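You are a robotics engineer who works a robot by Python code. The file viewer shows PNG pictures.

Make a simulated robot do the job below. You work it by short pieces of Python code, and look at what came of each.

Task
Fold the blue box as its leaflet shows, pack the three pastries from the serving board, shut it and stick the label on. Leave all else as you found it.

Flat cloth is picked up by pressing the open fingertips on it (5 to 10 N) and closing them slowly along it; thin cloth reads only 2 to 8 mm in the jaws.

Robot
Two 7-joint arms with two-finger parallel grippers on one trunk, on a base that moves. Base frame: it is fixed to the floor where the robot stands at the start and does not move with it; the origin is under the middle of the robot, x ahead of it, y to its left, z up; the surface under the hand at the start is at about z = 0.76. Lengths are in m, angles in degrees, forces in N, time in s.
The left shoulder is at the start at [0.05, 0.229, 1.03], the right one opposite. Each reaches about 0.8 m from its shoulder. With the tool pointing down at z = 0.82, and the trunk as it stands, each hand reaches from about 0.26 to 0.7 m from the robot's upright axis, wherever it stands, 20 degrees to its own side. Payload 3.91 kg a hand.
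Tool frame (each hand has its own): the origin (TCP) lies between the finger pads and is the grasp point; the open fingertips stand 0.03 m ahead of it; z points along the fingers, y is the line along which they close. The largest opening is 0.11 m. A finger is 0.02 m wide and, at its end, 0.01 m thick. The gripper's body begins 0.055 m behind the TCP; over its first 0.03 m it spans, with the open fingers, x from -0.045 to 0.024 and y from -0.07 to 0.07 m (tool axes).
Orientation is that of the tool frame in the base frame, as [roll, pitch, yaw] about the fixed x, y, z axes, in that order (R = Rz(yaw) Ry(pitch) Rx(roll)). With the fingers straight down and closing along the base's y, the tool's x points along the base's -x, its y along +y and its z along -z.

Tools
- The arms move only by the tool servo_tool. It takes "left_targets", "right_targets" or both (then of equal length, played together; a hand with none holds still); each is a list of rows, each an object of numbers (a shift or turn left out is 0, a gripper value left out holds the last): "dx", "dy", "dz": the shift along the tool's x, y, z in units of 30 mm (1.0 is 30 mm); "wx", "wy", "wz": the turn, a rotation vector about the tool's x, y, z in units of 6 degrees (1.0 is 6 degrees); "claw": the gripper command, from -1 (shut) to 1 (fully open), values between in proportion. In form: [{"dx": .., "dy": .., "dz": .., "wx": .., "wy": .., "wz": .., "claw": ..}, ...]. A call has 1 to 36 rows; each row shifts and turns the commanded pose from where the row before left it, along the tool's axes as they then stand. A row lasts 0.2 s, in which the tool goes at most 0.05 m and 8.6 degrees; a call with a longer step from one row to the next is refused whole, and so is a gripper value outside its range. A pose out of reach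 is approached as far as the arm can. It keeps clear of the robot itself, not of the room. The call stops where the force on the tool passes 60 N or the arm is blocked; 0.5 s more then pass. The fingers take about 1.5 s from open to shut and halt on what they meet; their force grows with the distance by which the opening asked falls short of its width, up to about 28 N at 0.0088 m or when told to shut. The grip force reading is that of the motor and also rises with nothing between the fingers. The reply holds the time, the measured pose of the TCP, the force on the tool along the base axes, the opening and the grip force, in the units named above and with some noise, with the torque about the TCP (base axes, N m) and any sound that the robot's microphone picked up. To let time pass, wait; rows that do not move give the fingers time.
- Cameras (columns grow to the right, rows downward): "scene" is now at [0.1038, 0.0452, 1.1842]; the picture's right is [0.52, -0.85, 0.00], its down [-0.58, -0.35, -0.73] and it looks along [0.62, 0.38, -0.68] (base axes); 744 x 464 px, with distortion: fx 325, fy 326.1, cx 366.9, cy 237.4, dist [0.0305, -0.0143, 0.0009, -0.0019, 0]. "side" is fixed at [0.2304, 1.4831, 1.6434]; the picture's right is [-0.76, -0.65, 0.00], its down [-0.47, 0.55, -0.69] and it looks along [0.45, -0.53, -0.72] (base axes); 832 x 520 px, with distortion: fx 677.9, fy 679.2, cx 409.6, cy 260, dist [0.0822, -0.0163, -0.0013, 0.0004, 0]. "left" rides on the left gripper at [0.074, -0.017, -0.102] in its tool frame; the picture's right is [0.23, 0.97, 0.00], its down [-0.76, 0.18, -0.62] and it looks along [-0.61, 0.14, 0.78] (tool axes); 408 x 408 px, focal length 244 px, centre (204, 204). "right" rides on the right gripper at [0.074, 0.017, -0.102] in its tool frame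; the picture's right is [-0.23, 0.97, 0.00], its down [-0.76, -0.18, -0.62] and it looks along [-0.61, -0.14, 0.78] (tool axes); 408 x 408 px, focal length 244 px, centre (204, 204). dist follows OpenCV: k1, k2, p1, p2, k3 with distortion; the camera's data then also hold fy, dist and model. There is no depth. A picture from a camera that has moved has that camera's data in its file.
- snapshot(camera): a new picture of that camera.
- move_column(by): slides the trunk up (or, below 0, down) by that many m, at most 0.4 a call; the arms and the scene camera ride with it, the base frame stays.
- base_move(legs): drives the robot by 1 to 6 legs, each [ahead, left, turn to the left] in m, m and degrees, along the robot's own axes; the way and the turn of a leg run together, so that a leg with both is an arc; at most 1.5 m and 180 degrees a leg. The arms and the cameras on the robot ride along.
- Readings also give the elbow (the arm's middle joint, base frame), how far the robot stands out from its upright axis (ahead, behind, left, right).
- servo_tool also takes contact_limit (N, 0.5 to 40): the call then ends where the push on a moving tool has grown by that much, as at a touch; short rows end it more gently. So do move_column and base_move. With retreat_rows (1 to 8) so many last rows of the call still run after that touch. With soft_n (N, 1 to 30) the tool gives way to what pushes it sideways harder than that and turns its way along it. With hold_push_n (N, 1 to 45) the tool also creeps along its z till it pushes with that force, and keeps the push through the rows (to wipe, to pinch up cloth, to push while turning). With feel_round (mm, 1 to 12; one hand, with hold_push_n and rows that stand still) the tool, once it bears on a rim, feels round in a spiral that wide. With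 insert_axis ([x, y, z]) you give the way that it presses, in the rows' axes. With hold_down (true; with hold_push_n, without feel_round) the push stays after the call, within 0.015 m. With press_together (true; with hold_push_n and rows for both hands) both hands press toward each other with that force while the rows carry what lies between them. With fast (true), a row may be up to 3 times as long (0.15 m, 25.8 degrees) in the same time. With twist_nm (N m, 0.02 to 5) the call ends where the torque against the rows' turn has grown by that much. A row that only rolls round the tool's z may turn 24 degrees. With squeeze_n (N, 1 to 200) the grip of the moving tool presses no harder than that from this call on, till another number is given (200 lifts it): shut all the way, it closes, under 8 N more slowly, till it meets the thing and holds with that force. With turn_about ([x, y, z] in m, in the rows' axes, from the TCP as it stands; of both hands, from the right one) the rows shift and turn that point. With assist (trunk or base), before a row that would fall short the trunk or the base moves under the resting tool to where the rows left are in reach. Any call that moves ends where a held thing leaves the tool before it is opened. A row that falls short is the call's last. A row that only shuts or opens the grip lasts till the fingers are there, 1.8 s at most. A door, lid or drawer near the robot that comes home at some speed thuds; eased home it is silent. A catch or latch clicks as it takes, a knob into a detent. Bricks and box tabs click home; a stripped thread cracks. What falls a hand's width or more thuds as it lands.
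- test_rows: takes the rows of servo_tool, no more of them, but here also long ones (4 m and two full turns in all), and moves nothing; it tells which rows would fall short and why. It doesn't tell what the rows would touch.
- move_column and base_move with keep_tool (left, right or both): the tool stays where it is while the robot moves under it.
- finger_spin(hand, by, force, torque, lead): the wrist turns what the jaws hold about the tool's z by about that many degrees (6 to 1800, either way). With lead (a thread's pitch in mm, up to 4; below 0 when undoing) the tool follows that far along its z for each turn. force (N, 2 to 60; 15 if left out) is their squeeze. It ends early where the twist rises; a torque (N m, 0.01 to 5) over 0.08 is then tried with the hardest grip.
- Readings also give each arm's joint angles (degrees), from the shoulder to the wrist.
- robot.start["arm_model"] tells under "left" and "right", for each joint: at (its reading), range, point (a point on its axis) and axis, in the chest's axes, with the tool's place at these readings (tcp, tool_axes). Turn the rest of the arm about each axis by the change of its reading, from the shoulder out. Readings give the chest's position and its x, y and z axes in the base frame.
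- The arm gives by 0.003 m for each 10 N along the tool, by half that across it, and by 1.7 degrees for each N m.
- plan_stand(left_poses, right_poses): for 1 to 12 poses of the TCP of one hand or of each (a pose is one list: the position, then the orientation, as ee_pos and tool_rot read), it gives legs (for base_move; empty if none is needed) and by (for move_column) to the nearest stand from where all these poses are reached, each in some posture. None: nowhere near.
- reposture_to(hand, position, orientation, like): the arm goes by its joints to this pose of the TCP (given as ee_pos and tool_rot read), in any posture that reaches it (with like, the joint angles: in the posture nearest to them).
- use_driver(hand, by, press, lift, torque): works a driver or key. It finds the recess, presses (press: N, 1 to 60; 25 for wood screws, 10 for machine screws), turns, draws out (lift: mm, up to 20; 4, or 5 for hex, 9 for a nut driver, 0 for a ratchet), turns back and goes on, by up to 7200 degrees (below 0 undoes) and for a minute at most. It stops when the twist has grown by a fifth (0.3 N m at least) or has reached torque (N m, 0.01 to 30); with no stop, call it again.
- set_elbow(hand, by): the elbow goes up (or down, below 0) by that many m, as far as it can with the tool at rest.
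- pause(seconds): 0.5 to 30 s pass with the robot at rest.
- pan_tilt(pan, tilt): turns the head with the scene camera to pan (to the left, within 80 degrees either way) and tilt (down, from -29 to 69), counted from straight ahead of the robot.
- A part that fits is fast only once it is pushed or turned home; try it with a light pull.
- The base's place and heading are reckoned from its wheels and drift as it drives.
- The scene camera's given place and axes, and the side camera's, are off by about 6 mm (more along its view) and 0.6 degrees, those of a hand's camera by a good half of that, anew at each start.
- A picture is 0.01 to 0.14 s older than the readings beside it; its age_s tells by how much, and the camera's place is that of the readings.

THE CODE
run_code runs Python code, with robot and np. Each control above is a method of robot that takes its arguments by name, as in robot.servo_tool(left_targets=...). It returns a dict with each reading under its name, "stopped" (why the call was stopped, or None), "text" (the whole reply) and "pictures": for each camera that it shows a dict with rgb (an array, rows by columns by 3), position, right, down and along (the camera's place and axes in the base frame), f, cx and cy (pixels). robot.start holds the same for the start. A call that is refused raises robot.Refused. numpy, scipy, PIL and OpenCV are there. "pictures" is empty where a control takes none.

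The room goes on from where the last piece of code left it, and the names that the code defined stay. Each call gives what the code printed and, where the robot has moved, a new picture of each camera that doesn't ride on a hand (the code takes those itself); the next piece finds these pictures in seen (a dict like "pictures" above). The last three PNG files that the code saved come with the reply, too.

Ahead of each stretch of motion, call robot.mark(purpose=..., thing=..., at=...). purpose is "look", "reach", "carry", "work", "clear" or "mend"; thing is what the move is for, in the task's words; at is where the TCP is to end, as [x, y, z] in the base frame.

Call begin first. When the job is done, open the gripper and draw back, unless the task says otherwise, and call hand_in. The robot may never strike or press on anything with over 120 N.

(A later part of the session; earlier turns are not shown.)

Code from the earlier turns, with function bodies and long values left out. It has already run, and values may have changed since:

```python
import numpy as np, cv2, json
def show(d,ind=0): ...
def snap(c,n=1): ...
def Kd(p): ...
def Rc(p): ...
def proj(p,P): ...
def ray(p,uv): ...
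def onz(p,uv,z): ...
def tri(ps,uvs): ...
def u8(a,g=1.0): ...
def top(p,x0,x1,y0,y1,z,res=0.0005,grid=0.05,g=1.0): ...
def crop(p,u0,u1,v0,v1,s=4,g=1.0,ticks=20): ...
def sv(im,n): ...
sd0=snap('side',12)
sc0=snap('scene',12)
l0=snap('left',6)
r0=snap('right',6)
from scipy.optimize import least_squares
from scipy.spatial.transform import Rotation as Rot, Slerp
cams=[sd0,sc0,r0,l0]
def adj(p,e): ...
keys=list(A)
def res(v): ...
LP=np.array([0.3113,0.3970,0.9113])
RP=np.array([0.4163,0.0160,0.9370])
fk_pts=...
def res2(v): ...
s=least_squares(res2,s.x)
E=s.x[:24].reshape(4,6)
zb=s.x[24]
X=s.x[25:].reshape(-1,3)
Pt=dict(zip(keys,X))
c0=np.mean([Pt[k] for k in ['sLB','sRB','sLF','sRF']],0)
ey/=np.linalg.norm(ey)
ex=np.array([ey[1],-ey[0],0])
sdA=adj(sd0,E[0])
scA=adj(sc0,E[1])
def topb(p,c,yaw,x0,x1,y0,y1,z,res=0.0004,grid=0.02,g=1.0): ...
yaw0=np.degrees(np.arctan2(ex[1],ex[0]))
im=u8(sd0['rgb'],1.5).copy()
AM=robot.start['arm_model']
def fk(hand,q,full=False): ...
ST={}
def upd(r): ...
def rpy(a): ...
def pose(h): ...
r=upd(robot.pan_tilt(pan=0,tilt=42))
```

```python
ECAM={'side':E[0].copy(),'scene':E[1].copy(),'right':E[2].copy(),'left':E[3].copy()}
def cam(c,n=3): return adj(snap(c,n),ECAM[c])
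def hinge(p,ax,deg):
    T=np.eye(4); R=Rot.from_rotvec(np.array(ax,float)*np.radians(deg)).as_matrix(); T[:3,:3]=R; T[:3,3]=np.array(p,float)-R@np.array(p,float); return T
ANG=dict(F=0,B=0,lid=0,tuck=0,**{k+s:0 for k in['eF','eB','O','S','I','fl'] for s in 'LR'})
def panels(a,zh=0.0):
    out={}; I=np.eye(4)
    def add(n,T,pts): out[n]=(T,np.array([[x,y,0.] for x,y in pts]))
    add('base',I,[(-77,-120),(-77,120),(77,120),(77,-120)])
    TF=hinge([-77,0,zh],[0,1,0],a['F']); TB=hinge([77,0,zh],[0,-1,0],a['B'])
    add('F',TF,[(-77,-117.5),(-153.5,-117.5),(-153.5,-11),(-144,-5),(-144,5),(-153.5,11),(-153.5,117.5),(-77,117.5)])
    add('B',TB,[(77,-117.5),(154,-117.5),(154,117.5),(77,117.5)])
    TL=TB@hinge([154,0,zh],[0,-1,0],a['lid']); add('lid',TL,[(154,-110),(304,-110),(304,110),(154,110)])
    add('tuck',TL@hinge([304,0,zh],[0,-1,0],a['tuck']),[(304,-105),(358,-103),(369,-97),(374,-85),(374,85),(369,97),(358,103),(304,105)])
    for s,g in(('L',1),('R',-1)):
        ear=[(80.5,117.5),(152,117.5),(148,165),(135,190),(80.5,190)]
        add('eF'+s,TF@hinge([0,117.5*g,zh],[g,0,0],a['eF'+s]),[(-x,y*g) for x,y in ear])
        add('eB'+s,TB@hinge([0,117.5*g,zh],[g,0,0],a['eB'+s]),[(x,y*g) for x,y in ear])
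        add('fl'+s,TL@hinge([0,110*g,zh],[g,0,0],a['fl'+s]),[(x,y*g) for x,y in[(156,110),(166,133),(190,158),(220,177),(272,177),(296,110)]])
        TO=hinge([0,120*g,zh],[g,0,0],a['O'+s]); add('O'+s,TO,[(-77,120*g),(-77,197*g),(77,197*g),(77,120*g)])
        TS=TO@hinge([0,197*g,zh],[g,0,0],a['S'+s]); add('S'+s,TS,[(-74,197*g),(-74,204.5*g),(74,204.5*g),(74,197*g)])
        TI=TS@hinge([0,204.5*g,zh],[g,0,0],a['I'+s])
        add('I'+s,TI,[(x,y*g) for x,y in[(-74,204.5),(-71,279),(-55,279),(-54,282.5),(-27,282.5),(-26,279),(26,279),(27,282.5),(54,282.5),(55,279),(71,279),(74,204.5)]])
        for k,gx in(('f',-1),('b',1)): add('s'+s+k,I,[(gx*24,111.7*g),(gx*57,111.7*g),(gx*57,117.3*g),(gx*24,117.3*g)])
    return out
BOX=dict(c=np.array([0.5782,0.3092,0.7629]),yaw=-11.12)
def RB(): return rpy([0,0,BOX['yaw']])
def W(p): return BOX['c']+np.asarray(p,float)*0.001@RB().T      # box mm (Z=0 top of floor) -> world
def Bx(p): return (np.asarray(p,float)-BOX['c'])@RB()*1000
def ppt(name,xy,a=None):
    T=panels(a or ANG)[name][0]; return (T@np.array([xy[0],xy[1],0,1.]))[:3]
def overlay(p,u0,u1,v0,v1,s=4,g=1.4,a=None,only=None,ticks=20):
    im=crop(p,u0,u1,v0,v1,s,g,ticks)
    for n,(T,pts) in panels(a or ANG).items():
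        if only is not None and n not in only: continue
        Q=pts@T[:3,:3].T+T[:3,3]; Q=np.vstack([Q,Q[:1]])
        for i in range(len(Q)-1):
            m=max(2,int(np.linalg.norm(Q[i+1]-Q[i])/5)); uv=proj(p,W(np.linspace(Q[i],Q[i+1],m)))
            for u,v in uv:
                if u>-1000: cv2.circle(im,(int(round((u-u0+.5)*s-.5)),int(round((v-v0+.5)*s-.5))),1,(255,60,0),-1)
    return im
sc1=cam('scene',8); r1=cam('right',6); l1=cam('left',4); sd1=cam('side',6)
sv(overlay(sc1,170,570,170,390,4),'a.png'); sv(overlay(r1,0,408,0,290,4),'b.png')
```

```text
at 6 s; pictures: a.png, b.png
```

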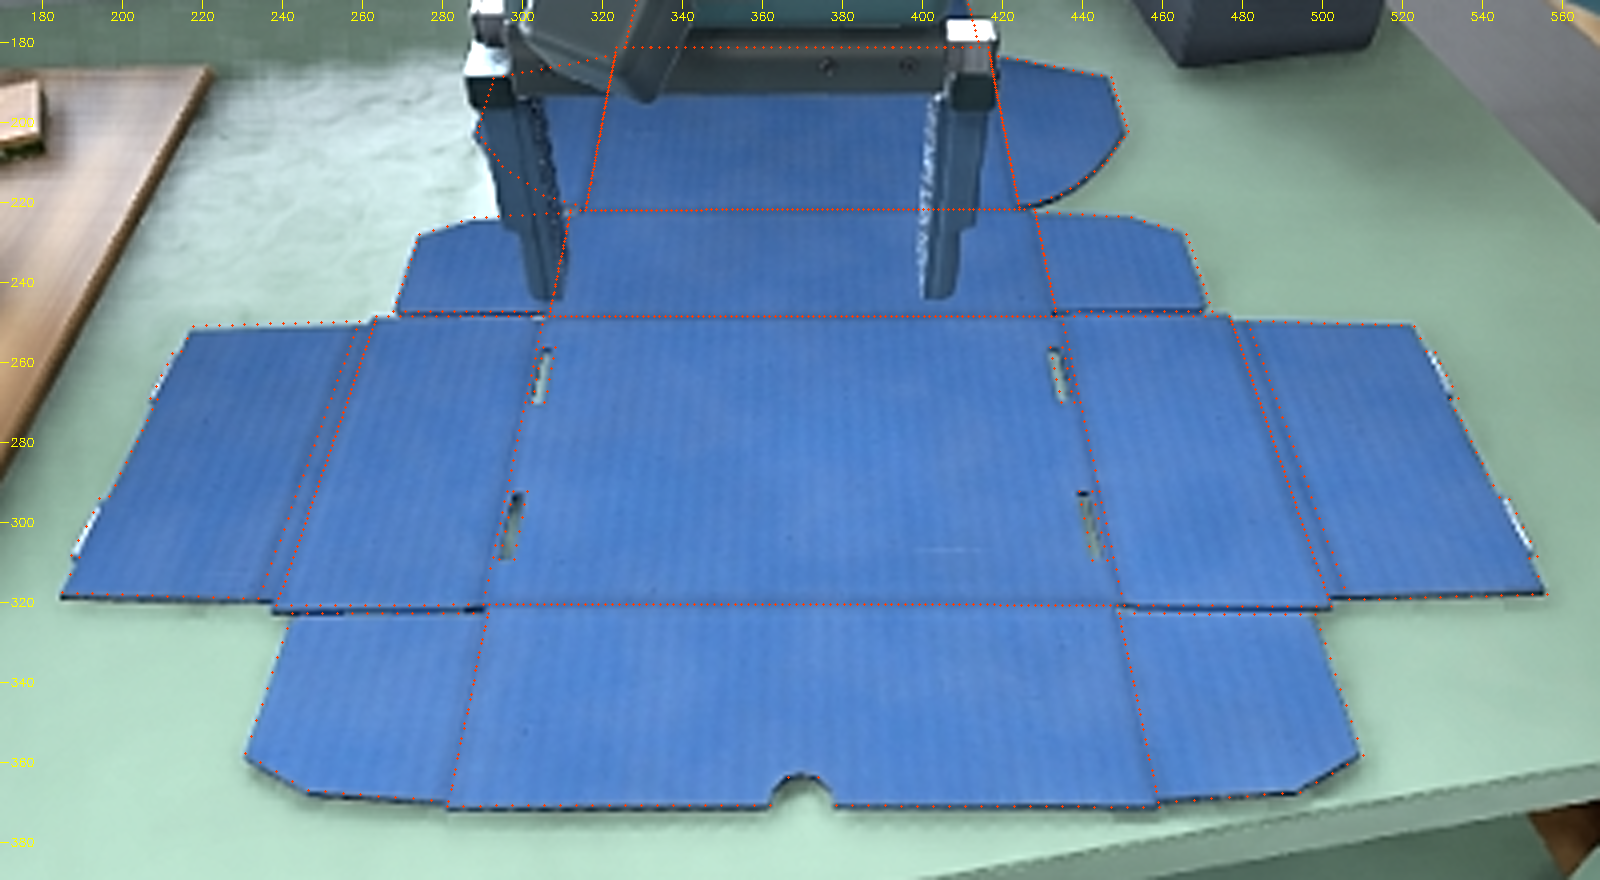

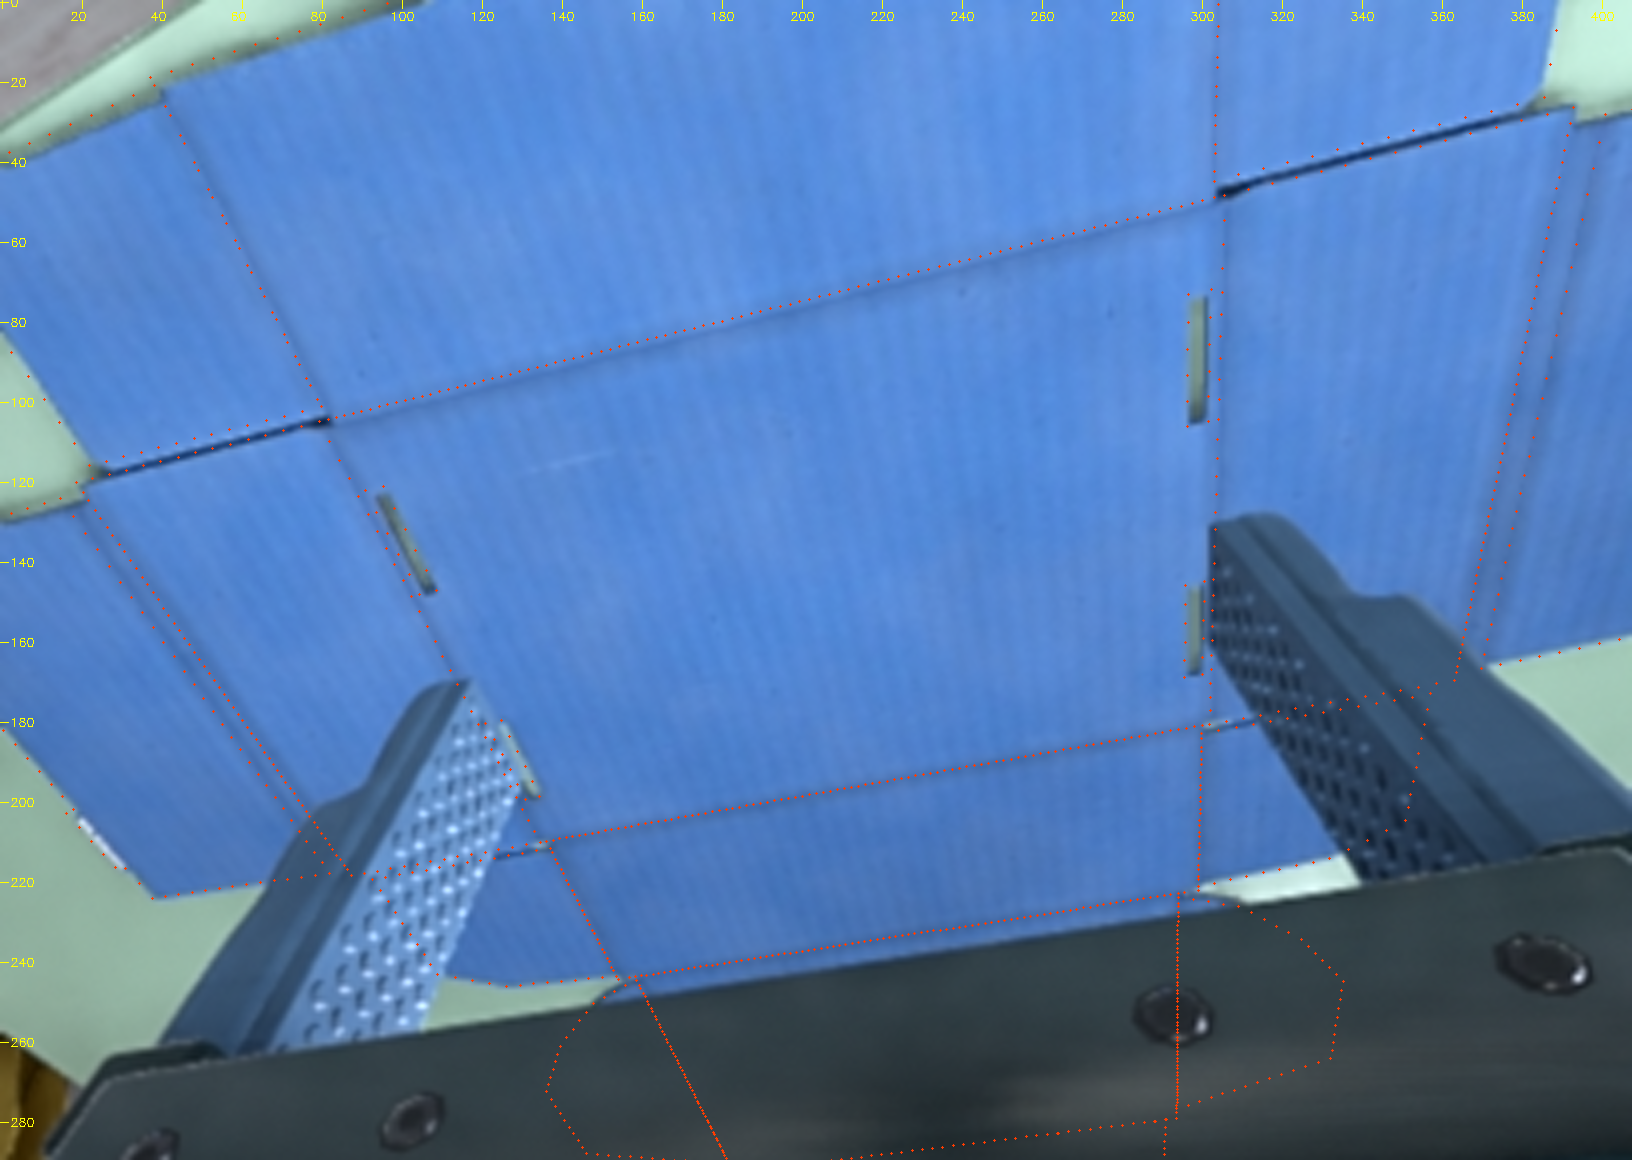

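```python
def boxpts(lo,hi,step=6):
    g=[np.linspace(l,h,max(2,int(np.ceil((h-l)/step))+1)) for l,h in zip(lo,hi)]
    G=np.stack(np.meshgrid(*g,indexing='ij'),-1).reshape(-1,3)
    on=np.any(np.isclose(G,lo)|np.isclose(G,hi),1); return G[on]
def handparts(h,w):
    P={}
    for s,n in((1,'p'),(-1,'m')):
        a=boxpts([-10,w/2,8],[10,w/2+10,30],4); b=boxpts([-10,w/2,-46],[10,w/2+13,8],5); c=boxpts([-14,w/2,-66],[14,w/2+15,-46],6)
        q=np.vstack([a,b]); q[:,1]*=s; c[:,1]*=s; P['f'+n]=q; P['mt'+n]=c
    P['body']=np.vstack([boxpts([-24,-56,-100],[24,56,-55],8),boxpts([-45,-45,-100],[-24,45,-62],8)])
    t=np.linspace(0,2*np.pi,24,endpoint=False)
    P['wrist']=np.vstack([np.c_[r*np.cos(t),r*np.sin(t),t*0+z] for z,r in[(-105,40),(-115,40),(-125,40),(-135,40),(-150,42),(-165,45),(-180,48),(-195,48),(-210,44),(-225,30),(-234,5)]])
    sg=1 if h=='right' else -1
    Rcam=np.array([[-0.23*sg,0.97,0],[-0.76,-0.18*sg,-0.62],[-0.61,-0.14*sg,0.78]])
    P['cam']=np.array([74,17*sg,-102])+boxpts([-13,-13,-24],[13,13,0],6)@Rcam
    return P
def hand_at(h,p,R,w): return {k:v@R.T+p for k,v in handparts(h,w).items()}   # p in mm, any frame
def draw_hand(im,pc,h,u0,v0,s,col=(0,255,0)):
    p,R=pose(h)
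    for k,v in hand_at(h,p*1000,R,ST[h+'_width']*1000).items():
        for u,vv in proj(pc,v/1000):
            if u>-1000: cv2.circle(im,(int((u-u0+.5)*s),int((vv-v0+.5)*s)),1,col,-1)
    return im
sv(draw_hand(crop(sc1,260,460,0,260,5,1.6),sc1,'right',260,0,5),'a.png')
sv(draw_hand(crop(sd1,530,700,90,290,6,1.6),sd1,'left',530,90,6),'b.png')
sv(crop(sc1,435,545,120,200,12,1.6,10),'c.png')
```

```text
at 6 s; pictures: a.png, b.png, c.png
```

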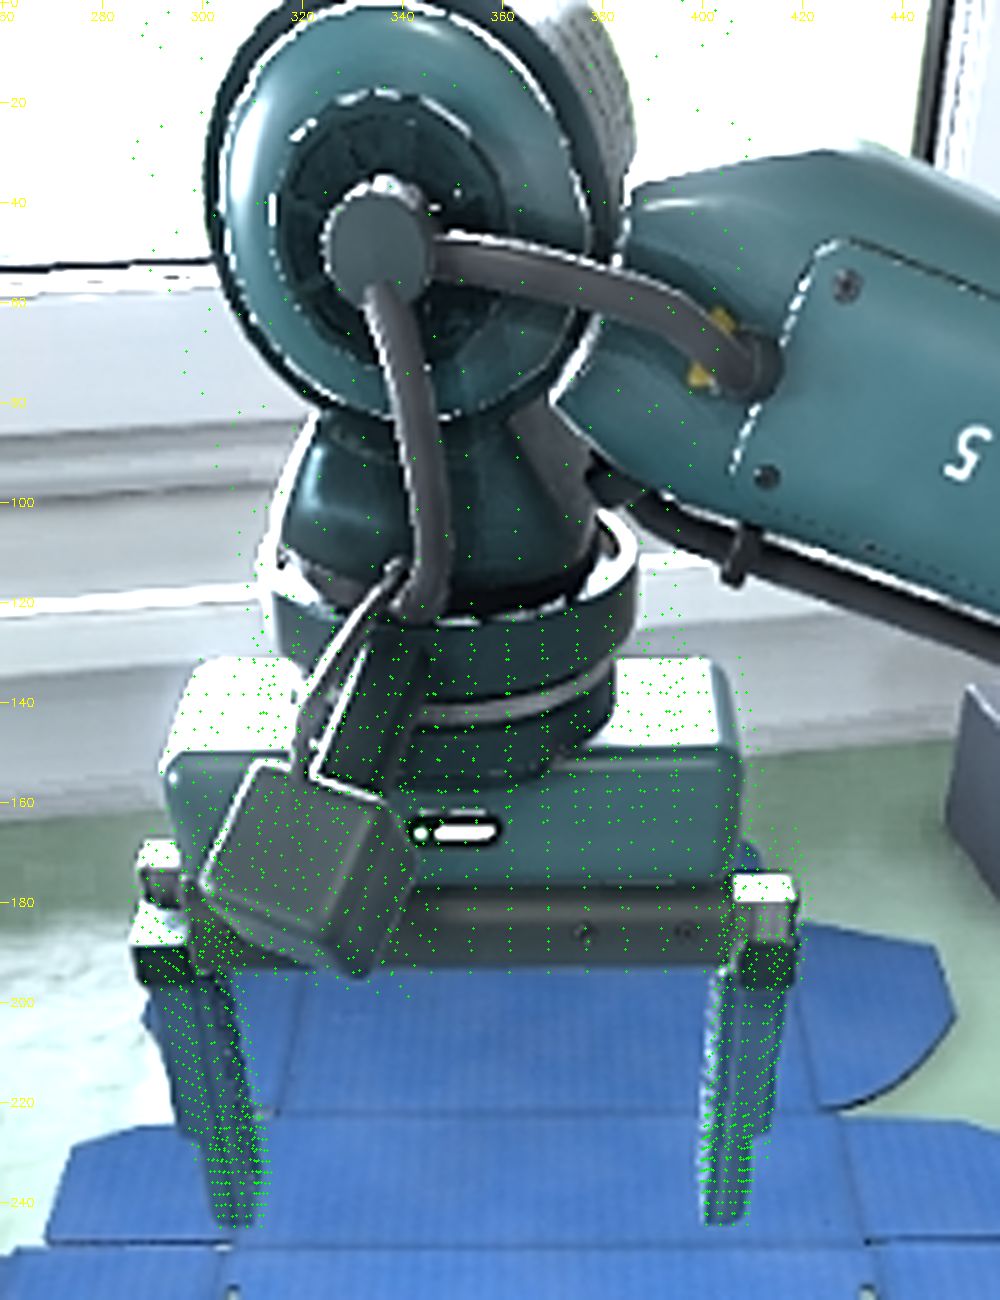

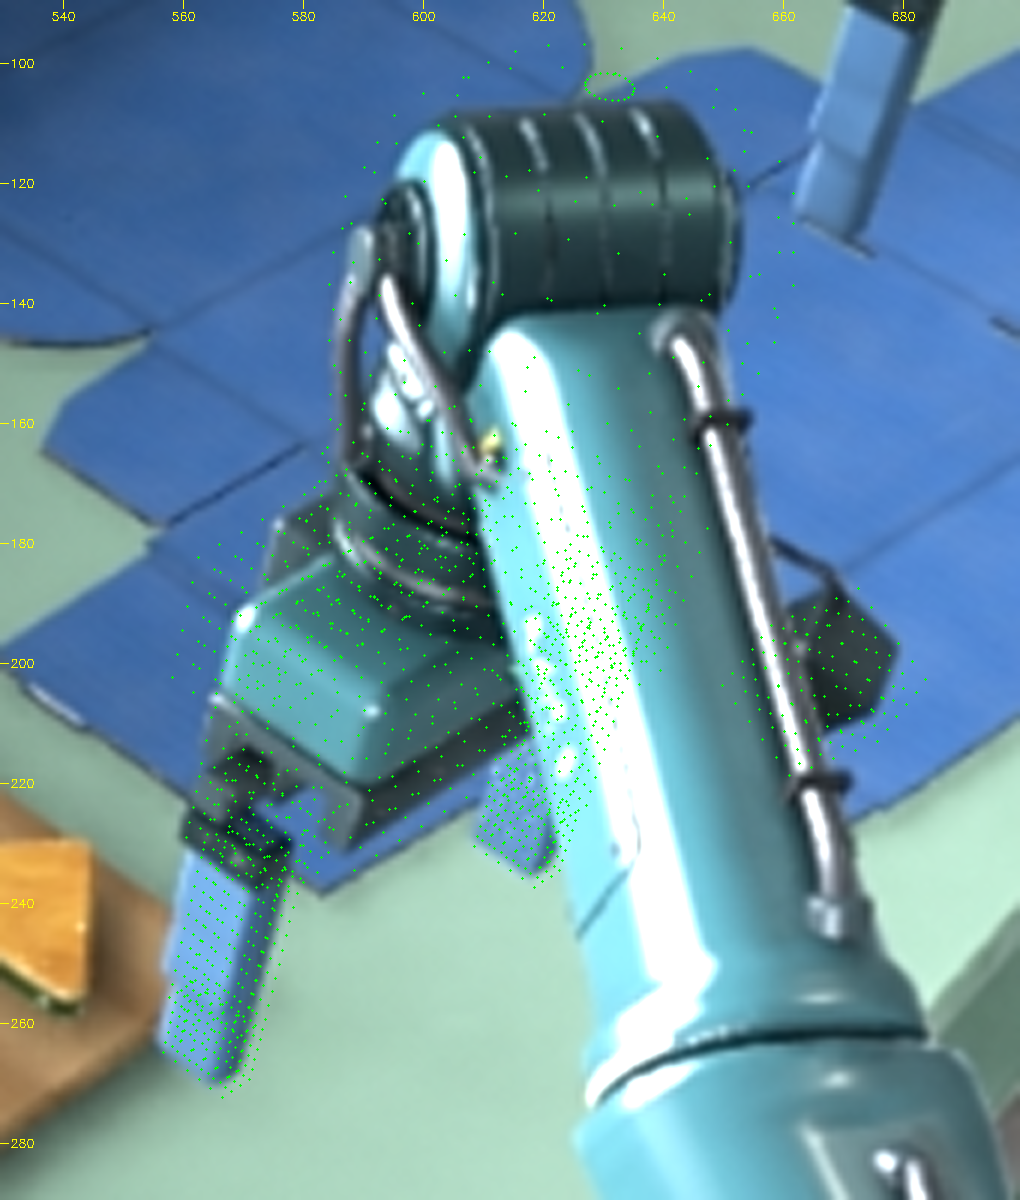

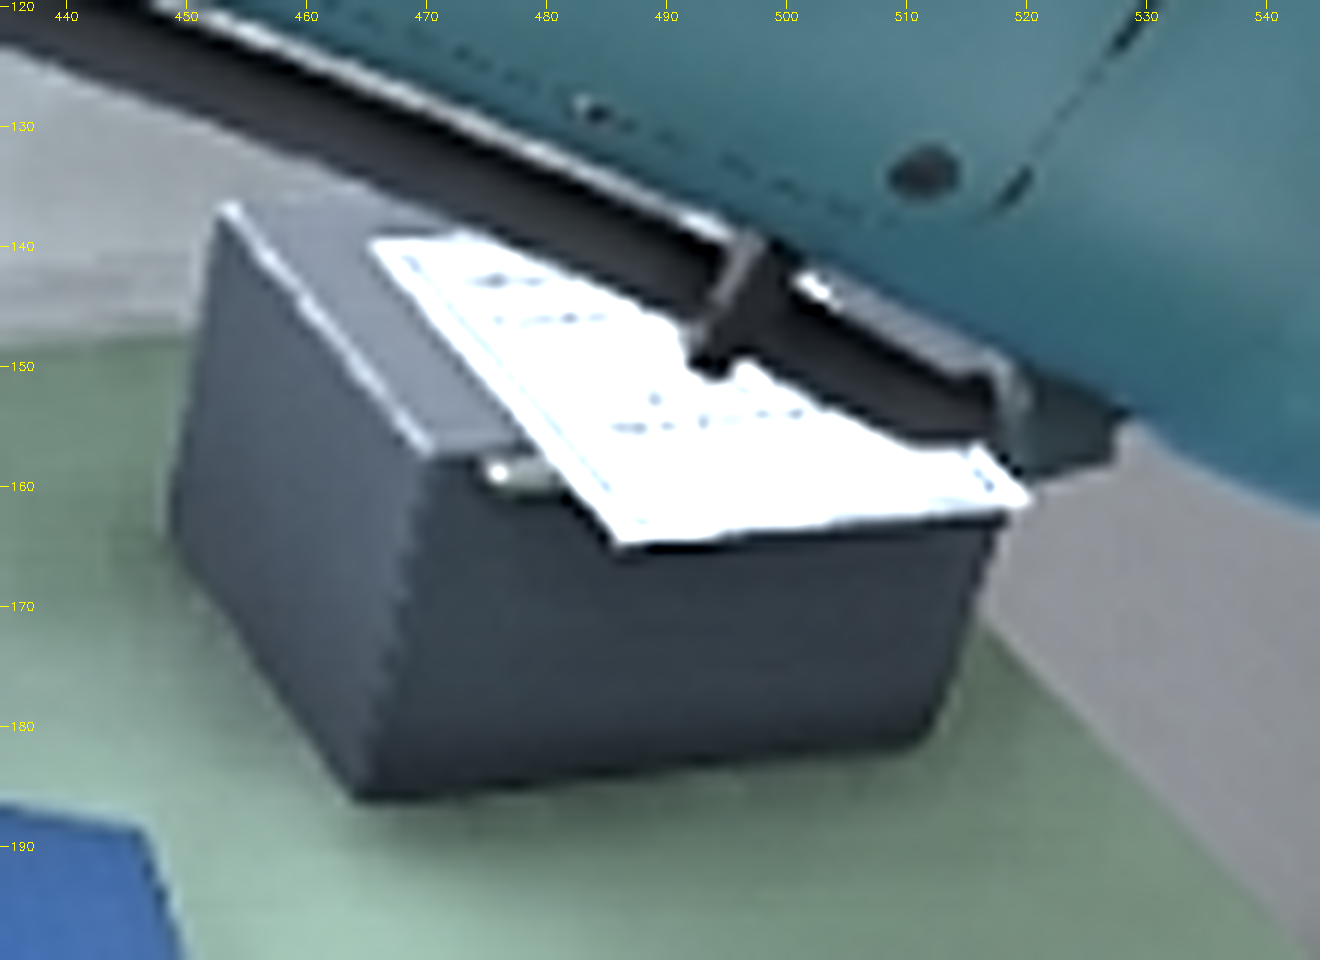

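```python
S1={'nl':(617,546),'nr':(1032,501),'fl':(368,241),'dtn':(428,452),'dtf':(226,205),'dbn':(355,802),'dbr':(925,745)}
S2={'nl':(930,487),'nr':(1133,323),'fl':(413,284),'dtn':(722,462),'dtf':(252,297),'dbn':(636,803),'dbr':(937,570)}
LB={}
for k in S1:
    X_,e=tri([sc1,sdA],[(435+S1[k][0]/12-.5,120+S1[k][1]/12-.5),(560+S2[k][0]/12-.5,S2[k][1]/12-.5)]); LB[k]=X_; print(k,X_,np.round(Bx(X_),1),np.round(e,4))
print(np.linalg.norm(LB['nl']-LB['nr']),np.linalg.norm(LB['nl']-LB['fl']))
R0=np.diag([-1.,1,-1])
def Rx(a): return rpy([a,0,0])
def Ry(a): return rpy([0,a,0])
def Rz(a): return rpy([0,0,a])
def Wp(p,R): return W(p),RB()@R
def cur(h):
    p,R=pose(h); return Bx(p),RB().T@R
def tcp_from(pt,R,loc): return np.asarray(pt,float)-R@np.asarray(loc,float)
def rows_from(h,poses,start=None):
    # poses: list of (p_box_mm,R_box,width_mm or None)
    p,R=start if start is not None else cur(h); out=[]
    for q,Q,w in poses:
        d=R.T@(np.asarray(q,float)-p)/30.; v=np.degrees(Rot.from_matrix(R.T@Q).as_rotvec())/6
        row=dict(dx=float(d[0]),dy=float(d[1]),dz=float(d[2]),wx=float(v[0]),wy=float(v[1]),wz=float(v[2]))
        if w is not None: row['claw']=float(np.clip(w/55.-1,-1,1))
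        out.append(row); p,R=np.asarray(q,float),Q
    return out
def dense(way,m=40):
    P=[];Rs=[];Ws=[]
    for (p,R,w),(q,Q,w2) in zip(way[:-1],way[1:]):
        rv=Rot.from_matrix(R.T@Q).as_rotvec()
        for t in np.arange(m)/m:
            P.append(np.array(p,float)*(1-t)+np.array(q,float)*t); Rs.append(R@Rot.from_rotvec(rv*t).as_matrix()); Ws.append(w*(1-t)+w2*t)
    P.append(np.array(way[-1][0],float)); Rs.append(way[-1][1]); Ws.append(way[-1][2])
    return np.array(P),np.array(Rs),np.array(Ws)
def timed(way,v=32,om=7.0,n=None,rnd=12,ease=True,m=40):
    # way: list of (p,R,w); v mm per row, om deg per row; corners rounded by about rnd mm
    P,Rs,Ws=dense(way,m)
    dr=np.degrees((Rot.from_matrix(Rs[:-1]).inv()*Rot.from_matrix(Rs[1:])).magnitude())
    ds=np.maximum.reduce([np.linalg.norm(np.diff(P,axis=0),axis=1)/v,dr/om,np.abs(np.diff(Ws))/16,np.full(len(dr),1e-6)])
    S=np.r_[0,np.cumsum(ds)]; L=S[-1]; sl=Slerp(S,Rot.from_matrix(Rs))
    need=int(np.ceil(L+(1.5 if ease else 0))); n=max(n or 0,need,1)
    if ease and n>2:
        wgt=np.ones(n); wgt[0]=wgt[-1]=0.45
        if n>4: wgt[1]=wgt[-2]=0.85
    else: wgt=np.ones(n)
    s=np.cumsum(wgt)/wgt.sum()*L; out=[]
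    for si in s:
        si=min(si,L); hw=min(rnd/v,si,L-si); ss=np.linspace(si-hw,si+hw,9)
        out.append((np.array([np.interp(ss,S,P[:,i]).mean() for i in range(3)]),sl(si).as_matrix(),float(np.interp(si,S,Ws))))
    return out
def here(h): p,R=cur(h); return (p,R,ST[h+'_width']*1000)
def rep(r=None,hs=('left','right')):
    if r is not None:
        print('stopped:',r.get('stopped'))
        for l in r['text'].split('\n'):
            k=l.split(':')[0]
            if not(k.startswith('left_') or k.startswith('right_') or k in('clock','trunk travel left (down, up)','robot x, y, heading','stands out','chest position','chest axes','head pan, tilt')): print('  >',l)
    for h in hs:
        p,R=cur(h); e=Rot.from_matrix(R@R0.T).as_euler('xyz',degrees=True)
        print(f"{h}: tcp {np.round(p,1)} rot {np.round(e,1)} w {ST[h+'_width']*1000:.1f} g {ST[h+'_grasp_force']} F {np.round(RB().T@np.array(ST[h+'_ft_force']),1)} T {np.round(RB().T@np.array(ST[h+'_torque']),2)} q {ST[h+'_joint angles']} elb {np.round(Bx(ST[h+'_elbow']))}")
    print('t',ST['clock'],'chest z',ST['chest position'][2])
def mark(purpose,thing,p): robot.mark(purpose=purpose,thing=thing,at=[round(float(x),4) for x in W(p)])
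def run(L=None,R=None,hs=None,**kw):
    a={}
    if L is not None: a['left_targets']=rows_from('left',L)
    if R is not None: a['right_targets']=rows_from('right',R)
    r=upd(robot.servo_tool(**a,**kw)); rep(r,hs or [h for h,x in(('left',L),('right',R)) if x is not None]); return r
def test(L=None,R=None):
    a={}
    if L is not None: a['left_targets']=rows_from('left',L)
    if R is not None: a['right_targets']=rows_from('right',R)
    r=robot.test_rows(**a); print(r['text']); return r
rep()
RH=Ry(-25)@R0
print(RH[:,2])
hold=tcp_from([-45,35,0],RH,[10,0,30])
RP1=Ry(-20)@Rx(1.7)@R0
pp=tcp_from([238,-177,-2.5],RP1,[10,-55,30]); print(hold,pp,RP1[:,1],RP1[:,2])
Lp=timed([here('left'),(hold+[-10,10,70],RH,110),(hold+[0,0,8],RH,110)]); Rp=timed([here('right'),(pp+[-10,-10,60],RP1,110),(pp+[0,-6,8],RP1,110)],n=len(Lp))
print(len(Lp),len(Rp)); test(Lp,Rp)
```

```text
nl [0.7789 0.0231 0.8348] [ 252.1 -242.    71.9] [0.0004 0.0004]
nr [ 0.7768 -0.0534  0.8366] [ 264.8 -317.5   73.7] [0.0002 0.0002]
fl [0.8938 0.0199 0.8371] [ 365.4 -223.    74.2] [0. 0.]
dtn [0.8125 0.0437 0.8373] [ 281.1 -215.3   74.4] [0.0003 0.0003]
dtf [0.9183 0.0391 0.8346] [ 385.8 -199.5   71.7] [0.0003 0.0003]
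dbn [0.8134 0.0415 0.7629] [ 282.4 -217.4    0. ] [0.0001 0.0001]
dbr [ 0.8097 -0.0747  0.7635] [ 301.2 -332.     0.6] [0.0004 0.0004]
0.0765869207664288 0.11490421662575029
left: tcp [-161.7  397.9  147.9] rot [0.  0.  0.3] w 110.0 g 0.0 F [0.7 0.7 0.5] T [0. 0. 0.] q [-7.1, 83.7, 25.8, 124.7, 95.6, -108.8, 33.8] elb [-409.  540.  240.]
right: tcp [-53.7  17.5 174.1] rot [0.  0.  0.3] w 109.9 g 0.1 F [-0.2  0.3  0.1] T [-0.01  0.02 -0.03] q [89.0, 9.9, -71.2, 92.4, -90.2, 108.6, -97.6] elb [-108. -259.  266.]
t 5.6 chest z 1.0295
[ 0.4226  0.     -0.9063]
[-48.6155  35.      31.4154] [ 236.5828 -122.9142   30.6318] [-0.0101  0.9996  0.0279] [ 0.3419  0.0297 -0.9393]
16 16
left hand would fall short: row 12, 13, 14, 15, 16 (row 12: joint 1, 2 at its end (1 is at the shoulder); short by 0.019 m and 1.0 degrees; another posture of the arm reaches the last pose; with assist the robot looks for a place from which the rows are in reach)
at 6 s; pictures: scene, side
```

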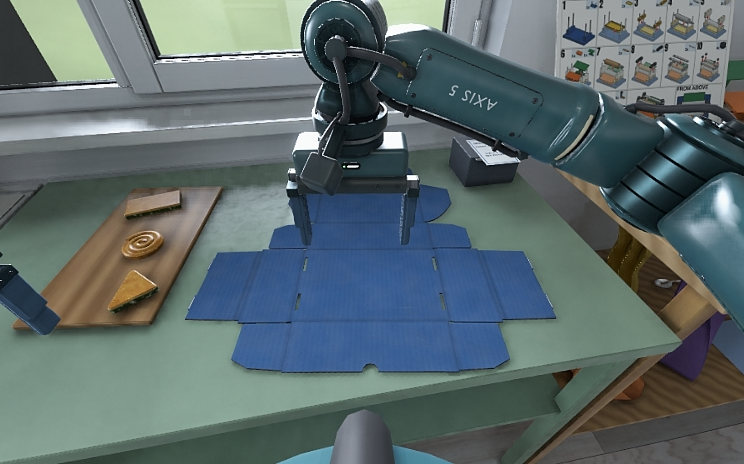

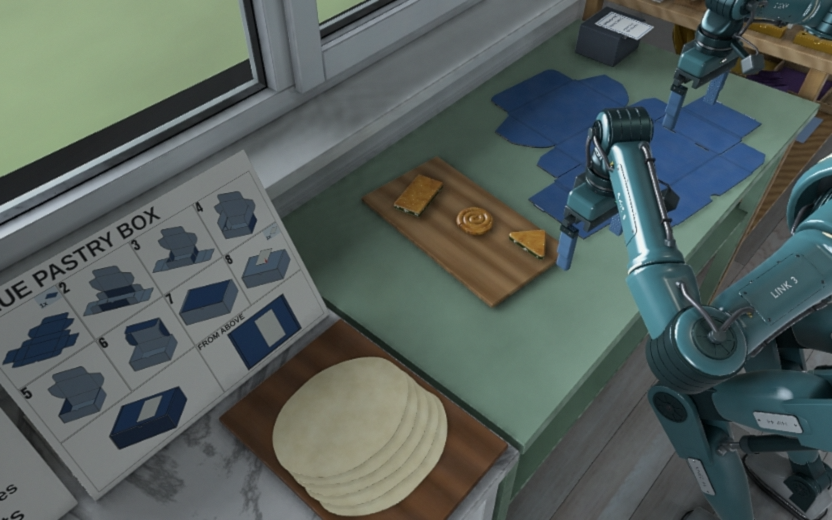

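```python
def chest():
    return np.array(ST['chest position'],float),np.array(ST['chest axes'],float).T
def ik(h,p,R,q0,elz=None,wq=0.002):
    c,C=chest(); pw,Rw=Wp(p,R); pc=C.T@(pw-c); Rcc=C.T@Rw
    rg=np.array(AM[h]['range']); q0=np.clip(np.array(q0,float),rg[:,0]+.01,rg[:,1]-.01)
    def f(q):
        P,T,pts,_=fk(h,q,True)
        r=list((P-pc)*1000)+list(np.degrees(Rot.from_matrix(T.T@Rcc).as_rotvec())*3)+list((q-q0)*wq)
        if elz is not None: r.append((Bx(c+C@pts[3])[2]-elz)*0.03)
        return r
    s=least_squares(f,q0,bounds=(rg[:,0],rg[:,1])); P,T,pts,_=fk(h,s.x,True)
    return np.round(s.x,1),round(float(np.linalg.norm(s.fun[:6])),1),np.round(Bx(c+C@pts[3]))
for elz in (120,160,200,240,280): print(elz,ik('left',hold+[0,0,8],RH,[50,40,60,110,60,-80,60],elz))
for mid in ([-150,330,90],[-100,330,100],[-60,300,110]):
    Lp=timed([here('left'),(mid,RH,110),(hold+[-10,10,50],RH,110),(hold+[0,0,8],RH,110)]); print(mid,len(Lp)); test(Lp,None)
```

```text
120 (array([  59.1,   20.1,  -69.9,  116.4,   40.6, -106.1,   78.7]), 0.0, array([-163.,  319.,  120.]))
160 (array([  67.9,   22.5,  -78.6,  116.4,   47.3, -100. ,   85.2]), 0.0, array([-148.,  331.,  160.]))
200 (array([ 76.6,  23.4, -87.3, 116.4,  52.8, -93.6,  90.5]), 0.0, array([-138.,  335.,  200.]))
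240 (array([ 85.1,  23.2, -95.8, 116.4,  57.6, -87. ,  95.2]), 0.0, array([-131.,  334.,  240.]))
280 (array([  93.5,   21.9, -104.2,  116.4,   61.9,  -80. ,   99.3]), 0.0, array([-128.,  328.,  280.]))
[-150, 330, 90] 16
left hand would fall short: row 5, 6 (row 5: joint 4 at its end (1 is at the shoulder); short by 0.03 m and 3.0 degrees; another posture of the arm reaches the last pose; with assist the robot looks for a place from which the rows are in reach)
[-100, 330, 100] 16
left hand would fall short: row 13, 14 (row 13: the arm would meet the other arm; short by 0.012 m and 0.0 degrees; another posture of the arm reaches the last pose; with assist the robot looks for a place from which the rows are in reach)
[-60, 300, 110] 16
left hand would fall short: row 12, 13, 14, 15, 16 (row 12: joint 1, 2 at its end (1 is at the shoulder); short by 0.004 m and 0.0 degrees; another posture of the arm reaches the last pose; with assist the robot looks for a place from which the rows are in reach)
at 6 s; pictures: scene, side
```

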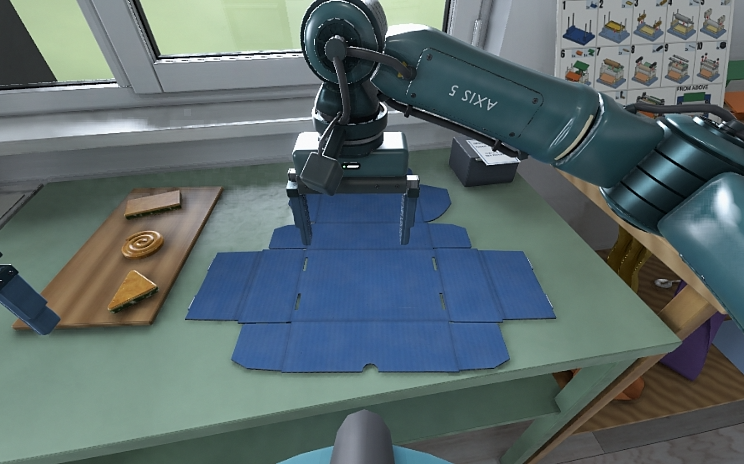

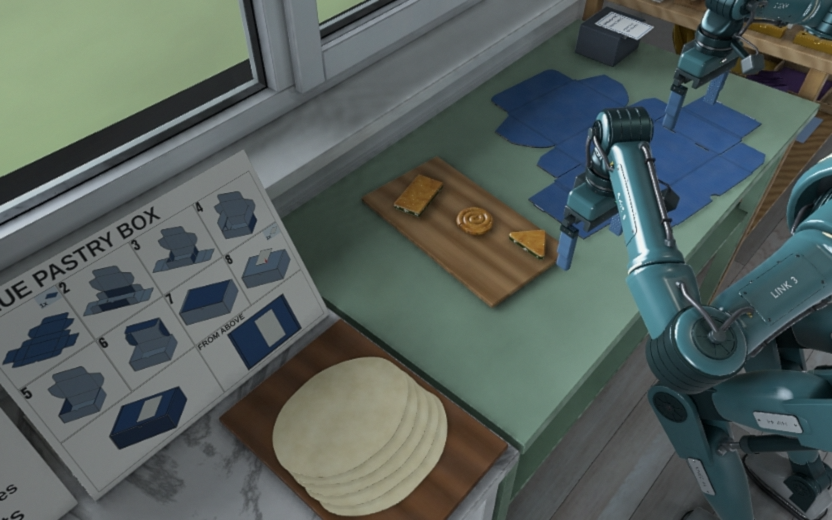

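```python
def RF(lam): return Ry(-lam)@Rz(-90)@R0
padR=lambda w:[0,-w/2,30]
pF=tcp_from([-157.5,-95,5],RF(1.7),padR(110))
Rp=timed([here('right'),(pF+[0,0,35],RF(1.7),110),(pF,RF(1.7),110)])
hold=np.array([8.,55,30]); 
qL=ik('left',hold+[0,0,70],R0,[76,23,-87,116,53,-94,90],250); print(qL)
q0=np.array(ST['left_joint angles']); c,C=chest()
for t in np.linspace(0,1,7):
    P,T=fk('left',q0*(1-t)+qL[0]*t); print(np.round(Bx(c+C@P)),np.round(RB().T@C@T[:,2],2))
r=robot.test_rows(right_targets=rows_from('right',Rp)); print(r['text'])
if 'short' not in r['text'] or 'no row' in r['text'].lower():
    mark('reach','front wall of the blue box',pF); run(R=Rp)
```

```text
(array([ 86.2,  20.7, -80.6,  88.7,  86.2, -97.9,  67.2]), 0.0, array([-126.,  321.,  250.]))
[-162.  398.  148.] [ 0. -0. -1.]
[-136.  379.  110.] [-0.01 -0.21 -0.98]
[-98. 328.  81.] [-0.04 -0.36 -0.93]
[-59. 254.  70.] [-0.09 -0.43 -0.9 ]
[-29. 172.  74.] [-0.14 -0.38 -0.91]
[-11. 101.  86.] [-0.12 -0.23 -0.96]
[  8.  55. 100.] [ 0. -0. -1.]
every row is in reach
stopped: None
  > right joints allow a turn about the tool's z of: [180.0, -160.0]
right: tcp [-103.3  -93.    36.5] rot [  1.7  -0.1 -90.2] w 109.9 g 0.0 F [ 0.5  0.6 -1.3] T [ 0.   -0.02 -0.04] q [83.5, 35.4, -91.8, 119.8, -99.0, 87.8, -4.9] elb [-156. -387.  241.]
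t 9.2 chest z 1.0338
at 9 s; pictures: scene, side
```

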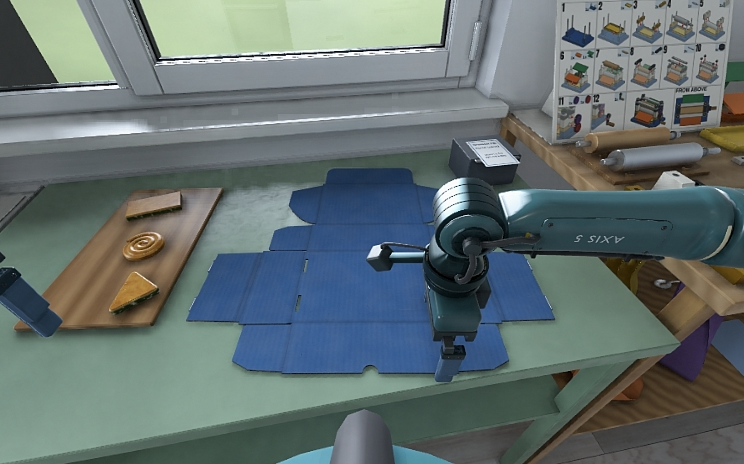

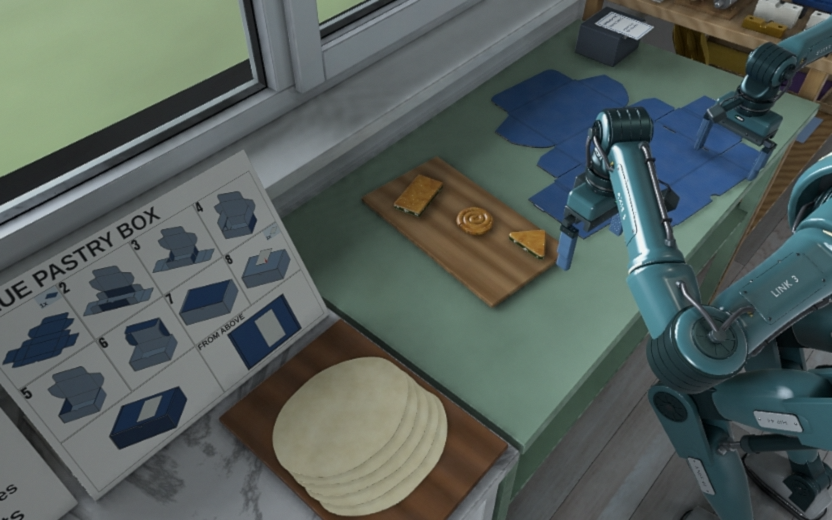

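```python
hv=hold+[0,3,85]
qL=ik('left',hv,R0,[80,23,-87,100,70,-94,80],265)[0]
pw,Rw=Wp(hv,R0)
mark('reach','floor of the blue box, to hold it down',hv)
r=upd(robot.reposture_to(hand='left',position=[float(x) for x in pw],orientation=[float(x) for x in Rot.from_matrix(Rw).as_euler('xyz',degrees=True)],like=[float(x) for x in qL])); rep(r)
r2=cam('right',4); sv(overlay(r2,0,408,0,290,3),'b.png')
```

```text
stopped: None
left: tcp [  8.8  57.8 116.2] rot [ 0.3  0.  -0.1] w 110.0 g 0.0 F [ 0.2 -0.2  0.1] T [ 0.01 -0.01 -0.02] q [88.4, 20.8, -80.7, 88.6, 88.2, -98.9, 67.2] elb [-126.  325.  260.]
right: tcp [-103.5  -93.2   37. ] rot [  1.7  -0.1 -90. ] w 109.9 g 0.1 F [-0.   0.1  0. ] T [0.02 0.02 0.  ] q [84.1, 35.4, -91.3, 119.9, -98.2, 88.3, -4.9] elb [-158. -392.  241.]
t 12.8 chest z 1.028
at 13 s; pictures: scene, side, b.png
```

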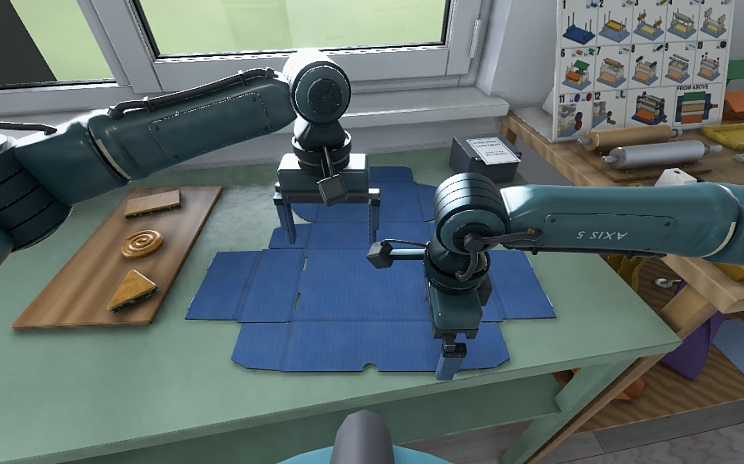

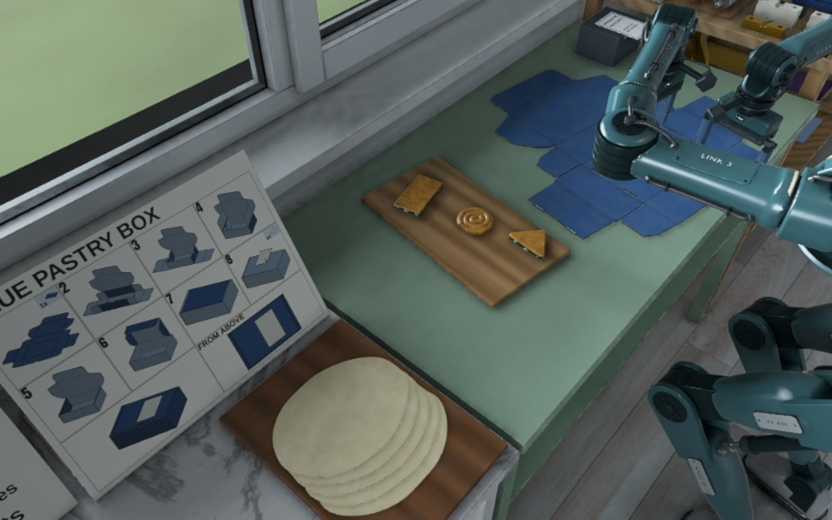

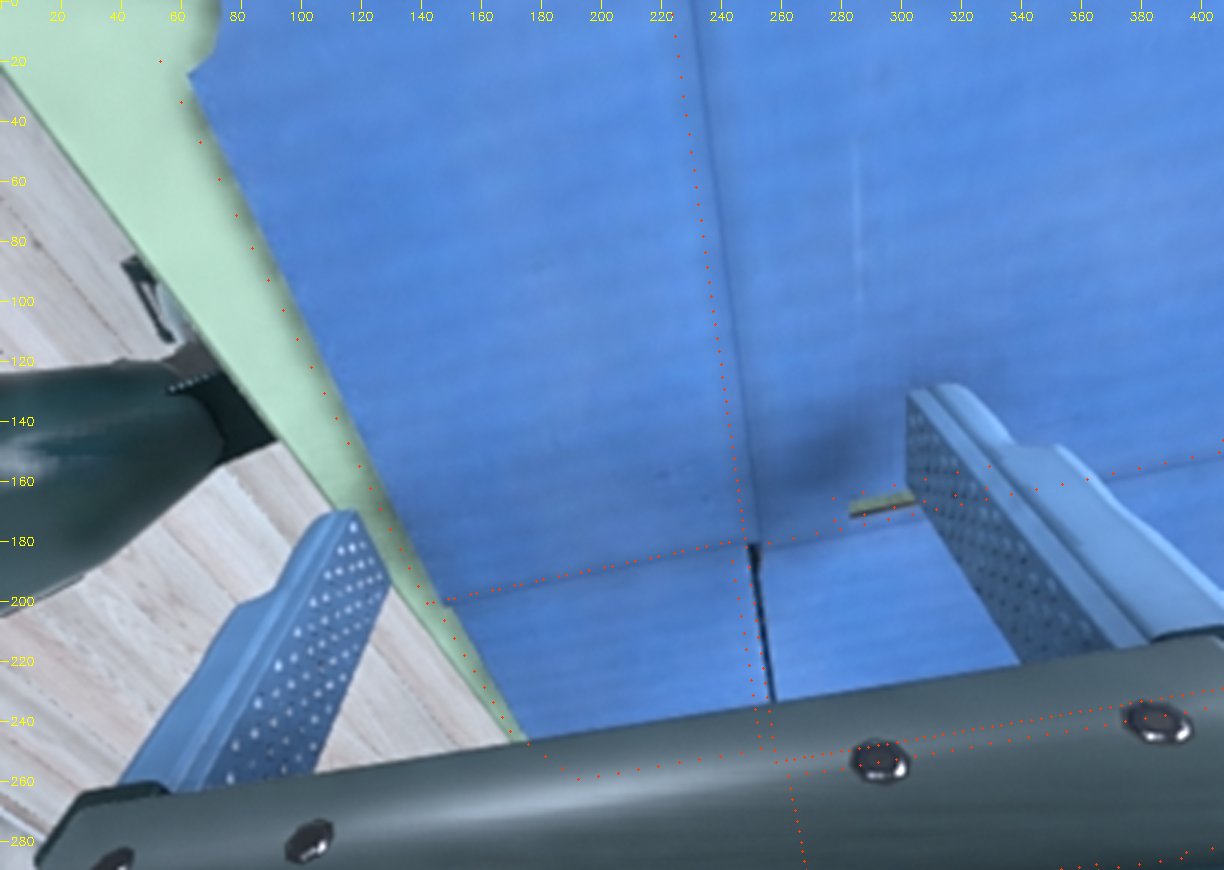

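```python
BOX['c']=W([3,0,0])
Lp=timed([here('left'),(np.array([5,55,36.]),R0,100)])
mark('reach','floor of the blue box, to hold it down',[5,55,30]); run(L=Lp)
mark('work','hold the floor of the blue box down',[5,55,29])
r=upd(robot.servo_tool(left_targets=[{}]*4,hold_push_n=22,hold_down=True)); rep(r)
p,R=cur('right'); tip=p+R@padR(110); print('pad',tip)
tgt=tcp_from([-156.5,-92,-6],RF(1.7),padR(110))
mark('reach','edge of the front wall',tgt+[0,0,3.5])
Rp=[(tcp_from([-156.5,-92,z],RF(1.7),padR(110)),RF(1.7),None) for z in (2,0,-1,-2,-3,-4,-5,-6)]
run(R=Rp,contact_limit=2.5); p,R=cur('right'); print('pad',p+R@padR(110))
```

```text
stopped: None
  > left joints allow a turn about the tool's z of: [240.0, -110.0]
left: tcp [ 4.5 54.1 35.9] rot [-0.2  0.1  0.1] w 99.7 g 0.2 F [0.1 0.1 0.6] T [ 0.01 -0.04 -0.02] q [81.0, 21.0, -85.4, 88.6, 81.8, -91.0, 66.8] elb [-131.  321.  223.]
t 14.7 chest z 1.0285
stopped: None
  > left joints allow a turn about the tool's z of: [240.0, -110.0]
left: tcp [ 5.  55.1 29.3] rot [ 0.  -0.2 -0.1] w 99.8 g 0.1 F [-2.3  2.3 21.9] T [0.26 0.14 0.  ] q [80.4, 20.8, -85.6, 88.2, 80.9, -90.6, 66.7] elb [-129.  323.  220.]
right: tcp [-107.5  -93.7   37.8] rot [  1.8  -0.1 -90. ] w 109.9 g 0.0 F [-0.8  0.3  0.2] T [-0.02  0.03  0.03] q [83.9, 35.4, -91.5, 119.9, -98.4, 88.1, -4.9] elb [-161. -392.  241.]
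t 15.7 chest z 1.0299
pad [-161.5186  -93.7857    6.0873]
stopped: stopped in row 6 (right hand): the force on the tool changed by as much as was asked; the commanded pose now lies on the row's line, as far along as the tool got
  > right joints allow a turn about the tool's z of: [180.0, -160.0]
  > stopped in row 6 (right hand): the force on the tool changed by as much as was asked; the commanded pose now lies on the row's line, as far along as the tool got
right: tcp [-102.   -92.9   27.9] rot [  1.6  -0.1 -90. ] w 109.9 g 0.1 F [0.2 0.5 0.8] T [-0.01  0.08  0.01] q [83.1, 34.8, -92.0, 118.3, -99.3, 87.5, -5.9] elb [-156. -388.  235.]
t 17.5 chest z 1.0297
pad [-156.1744  -93.019    -3.6239]
at 18 s; pictures: scene, side
```

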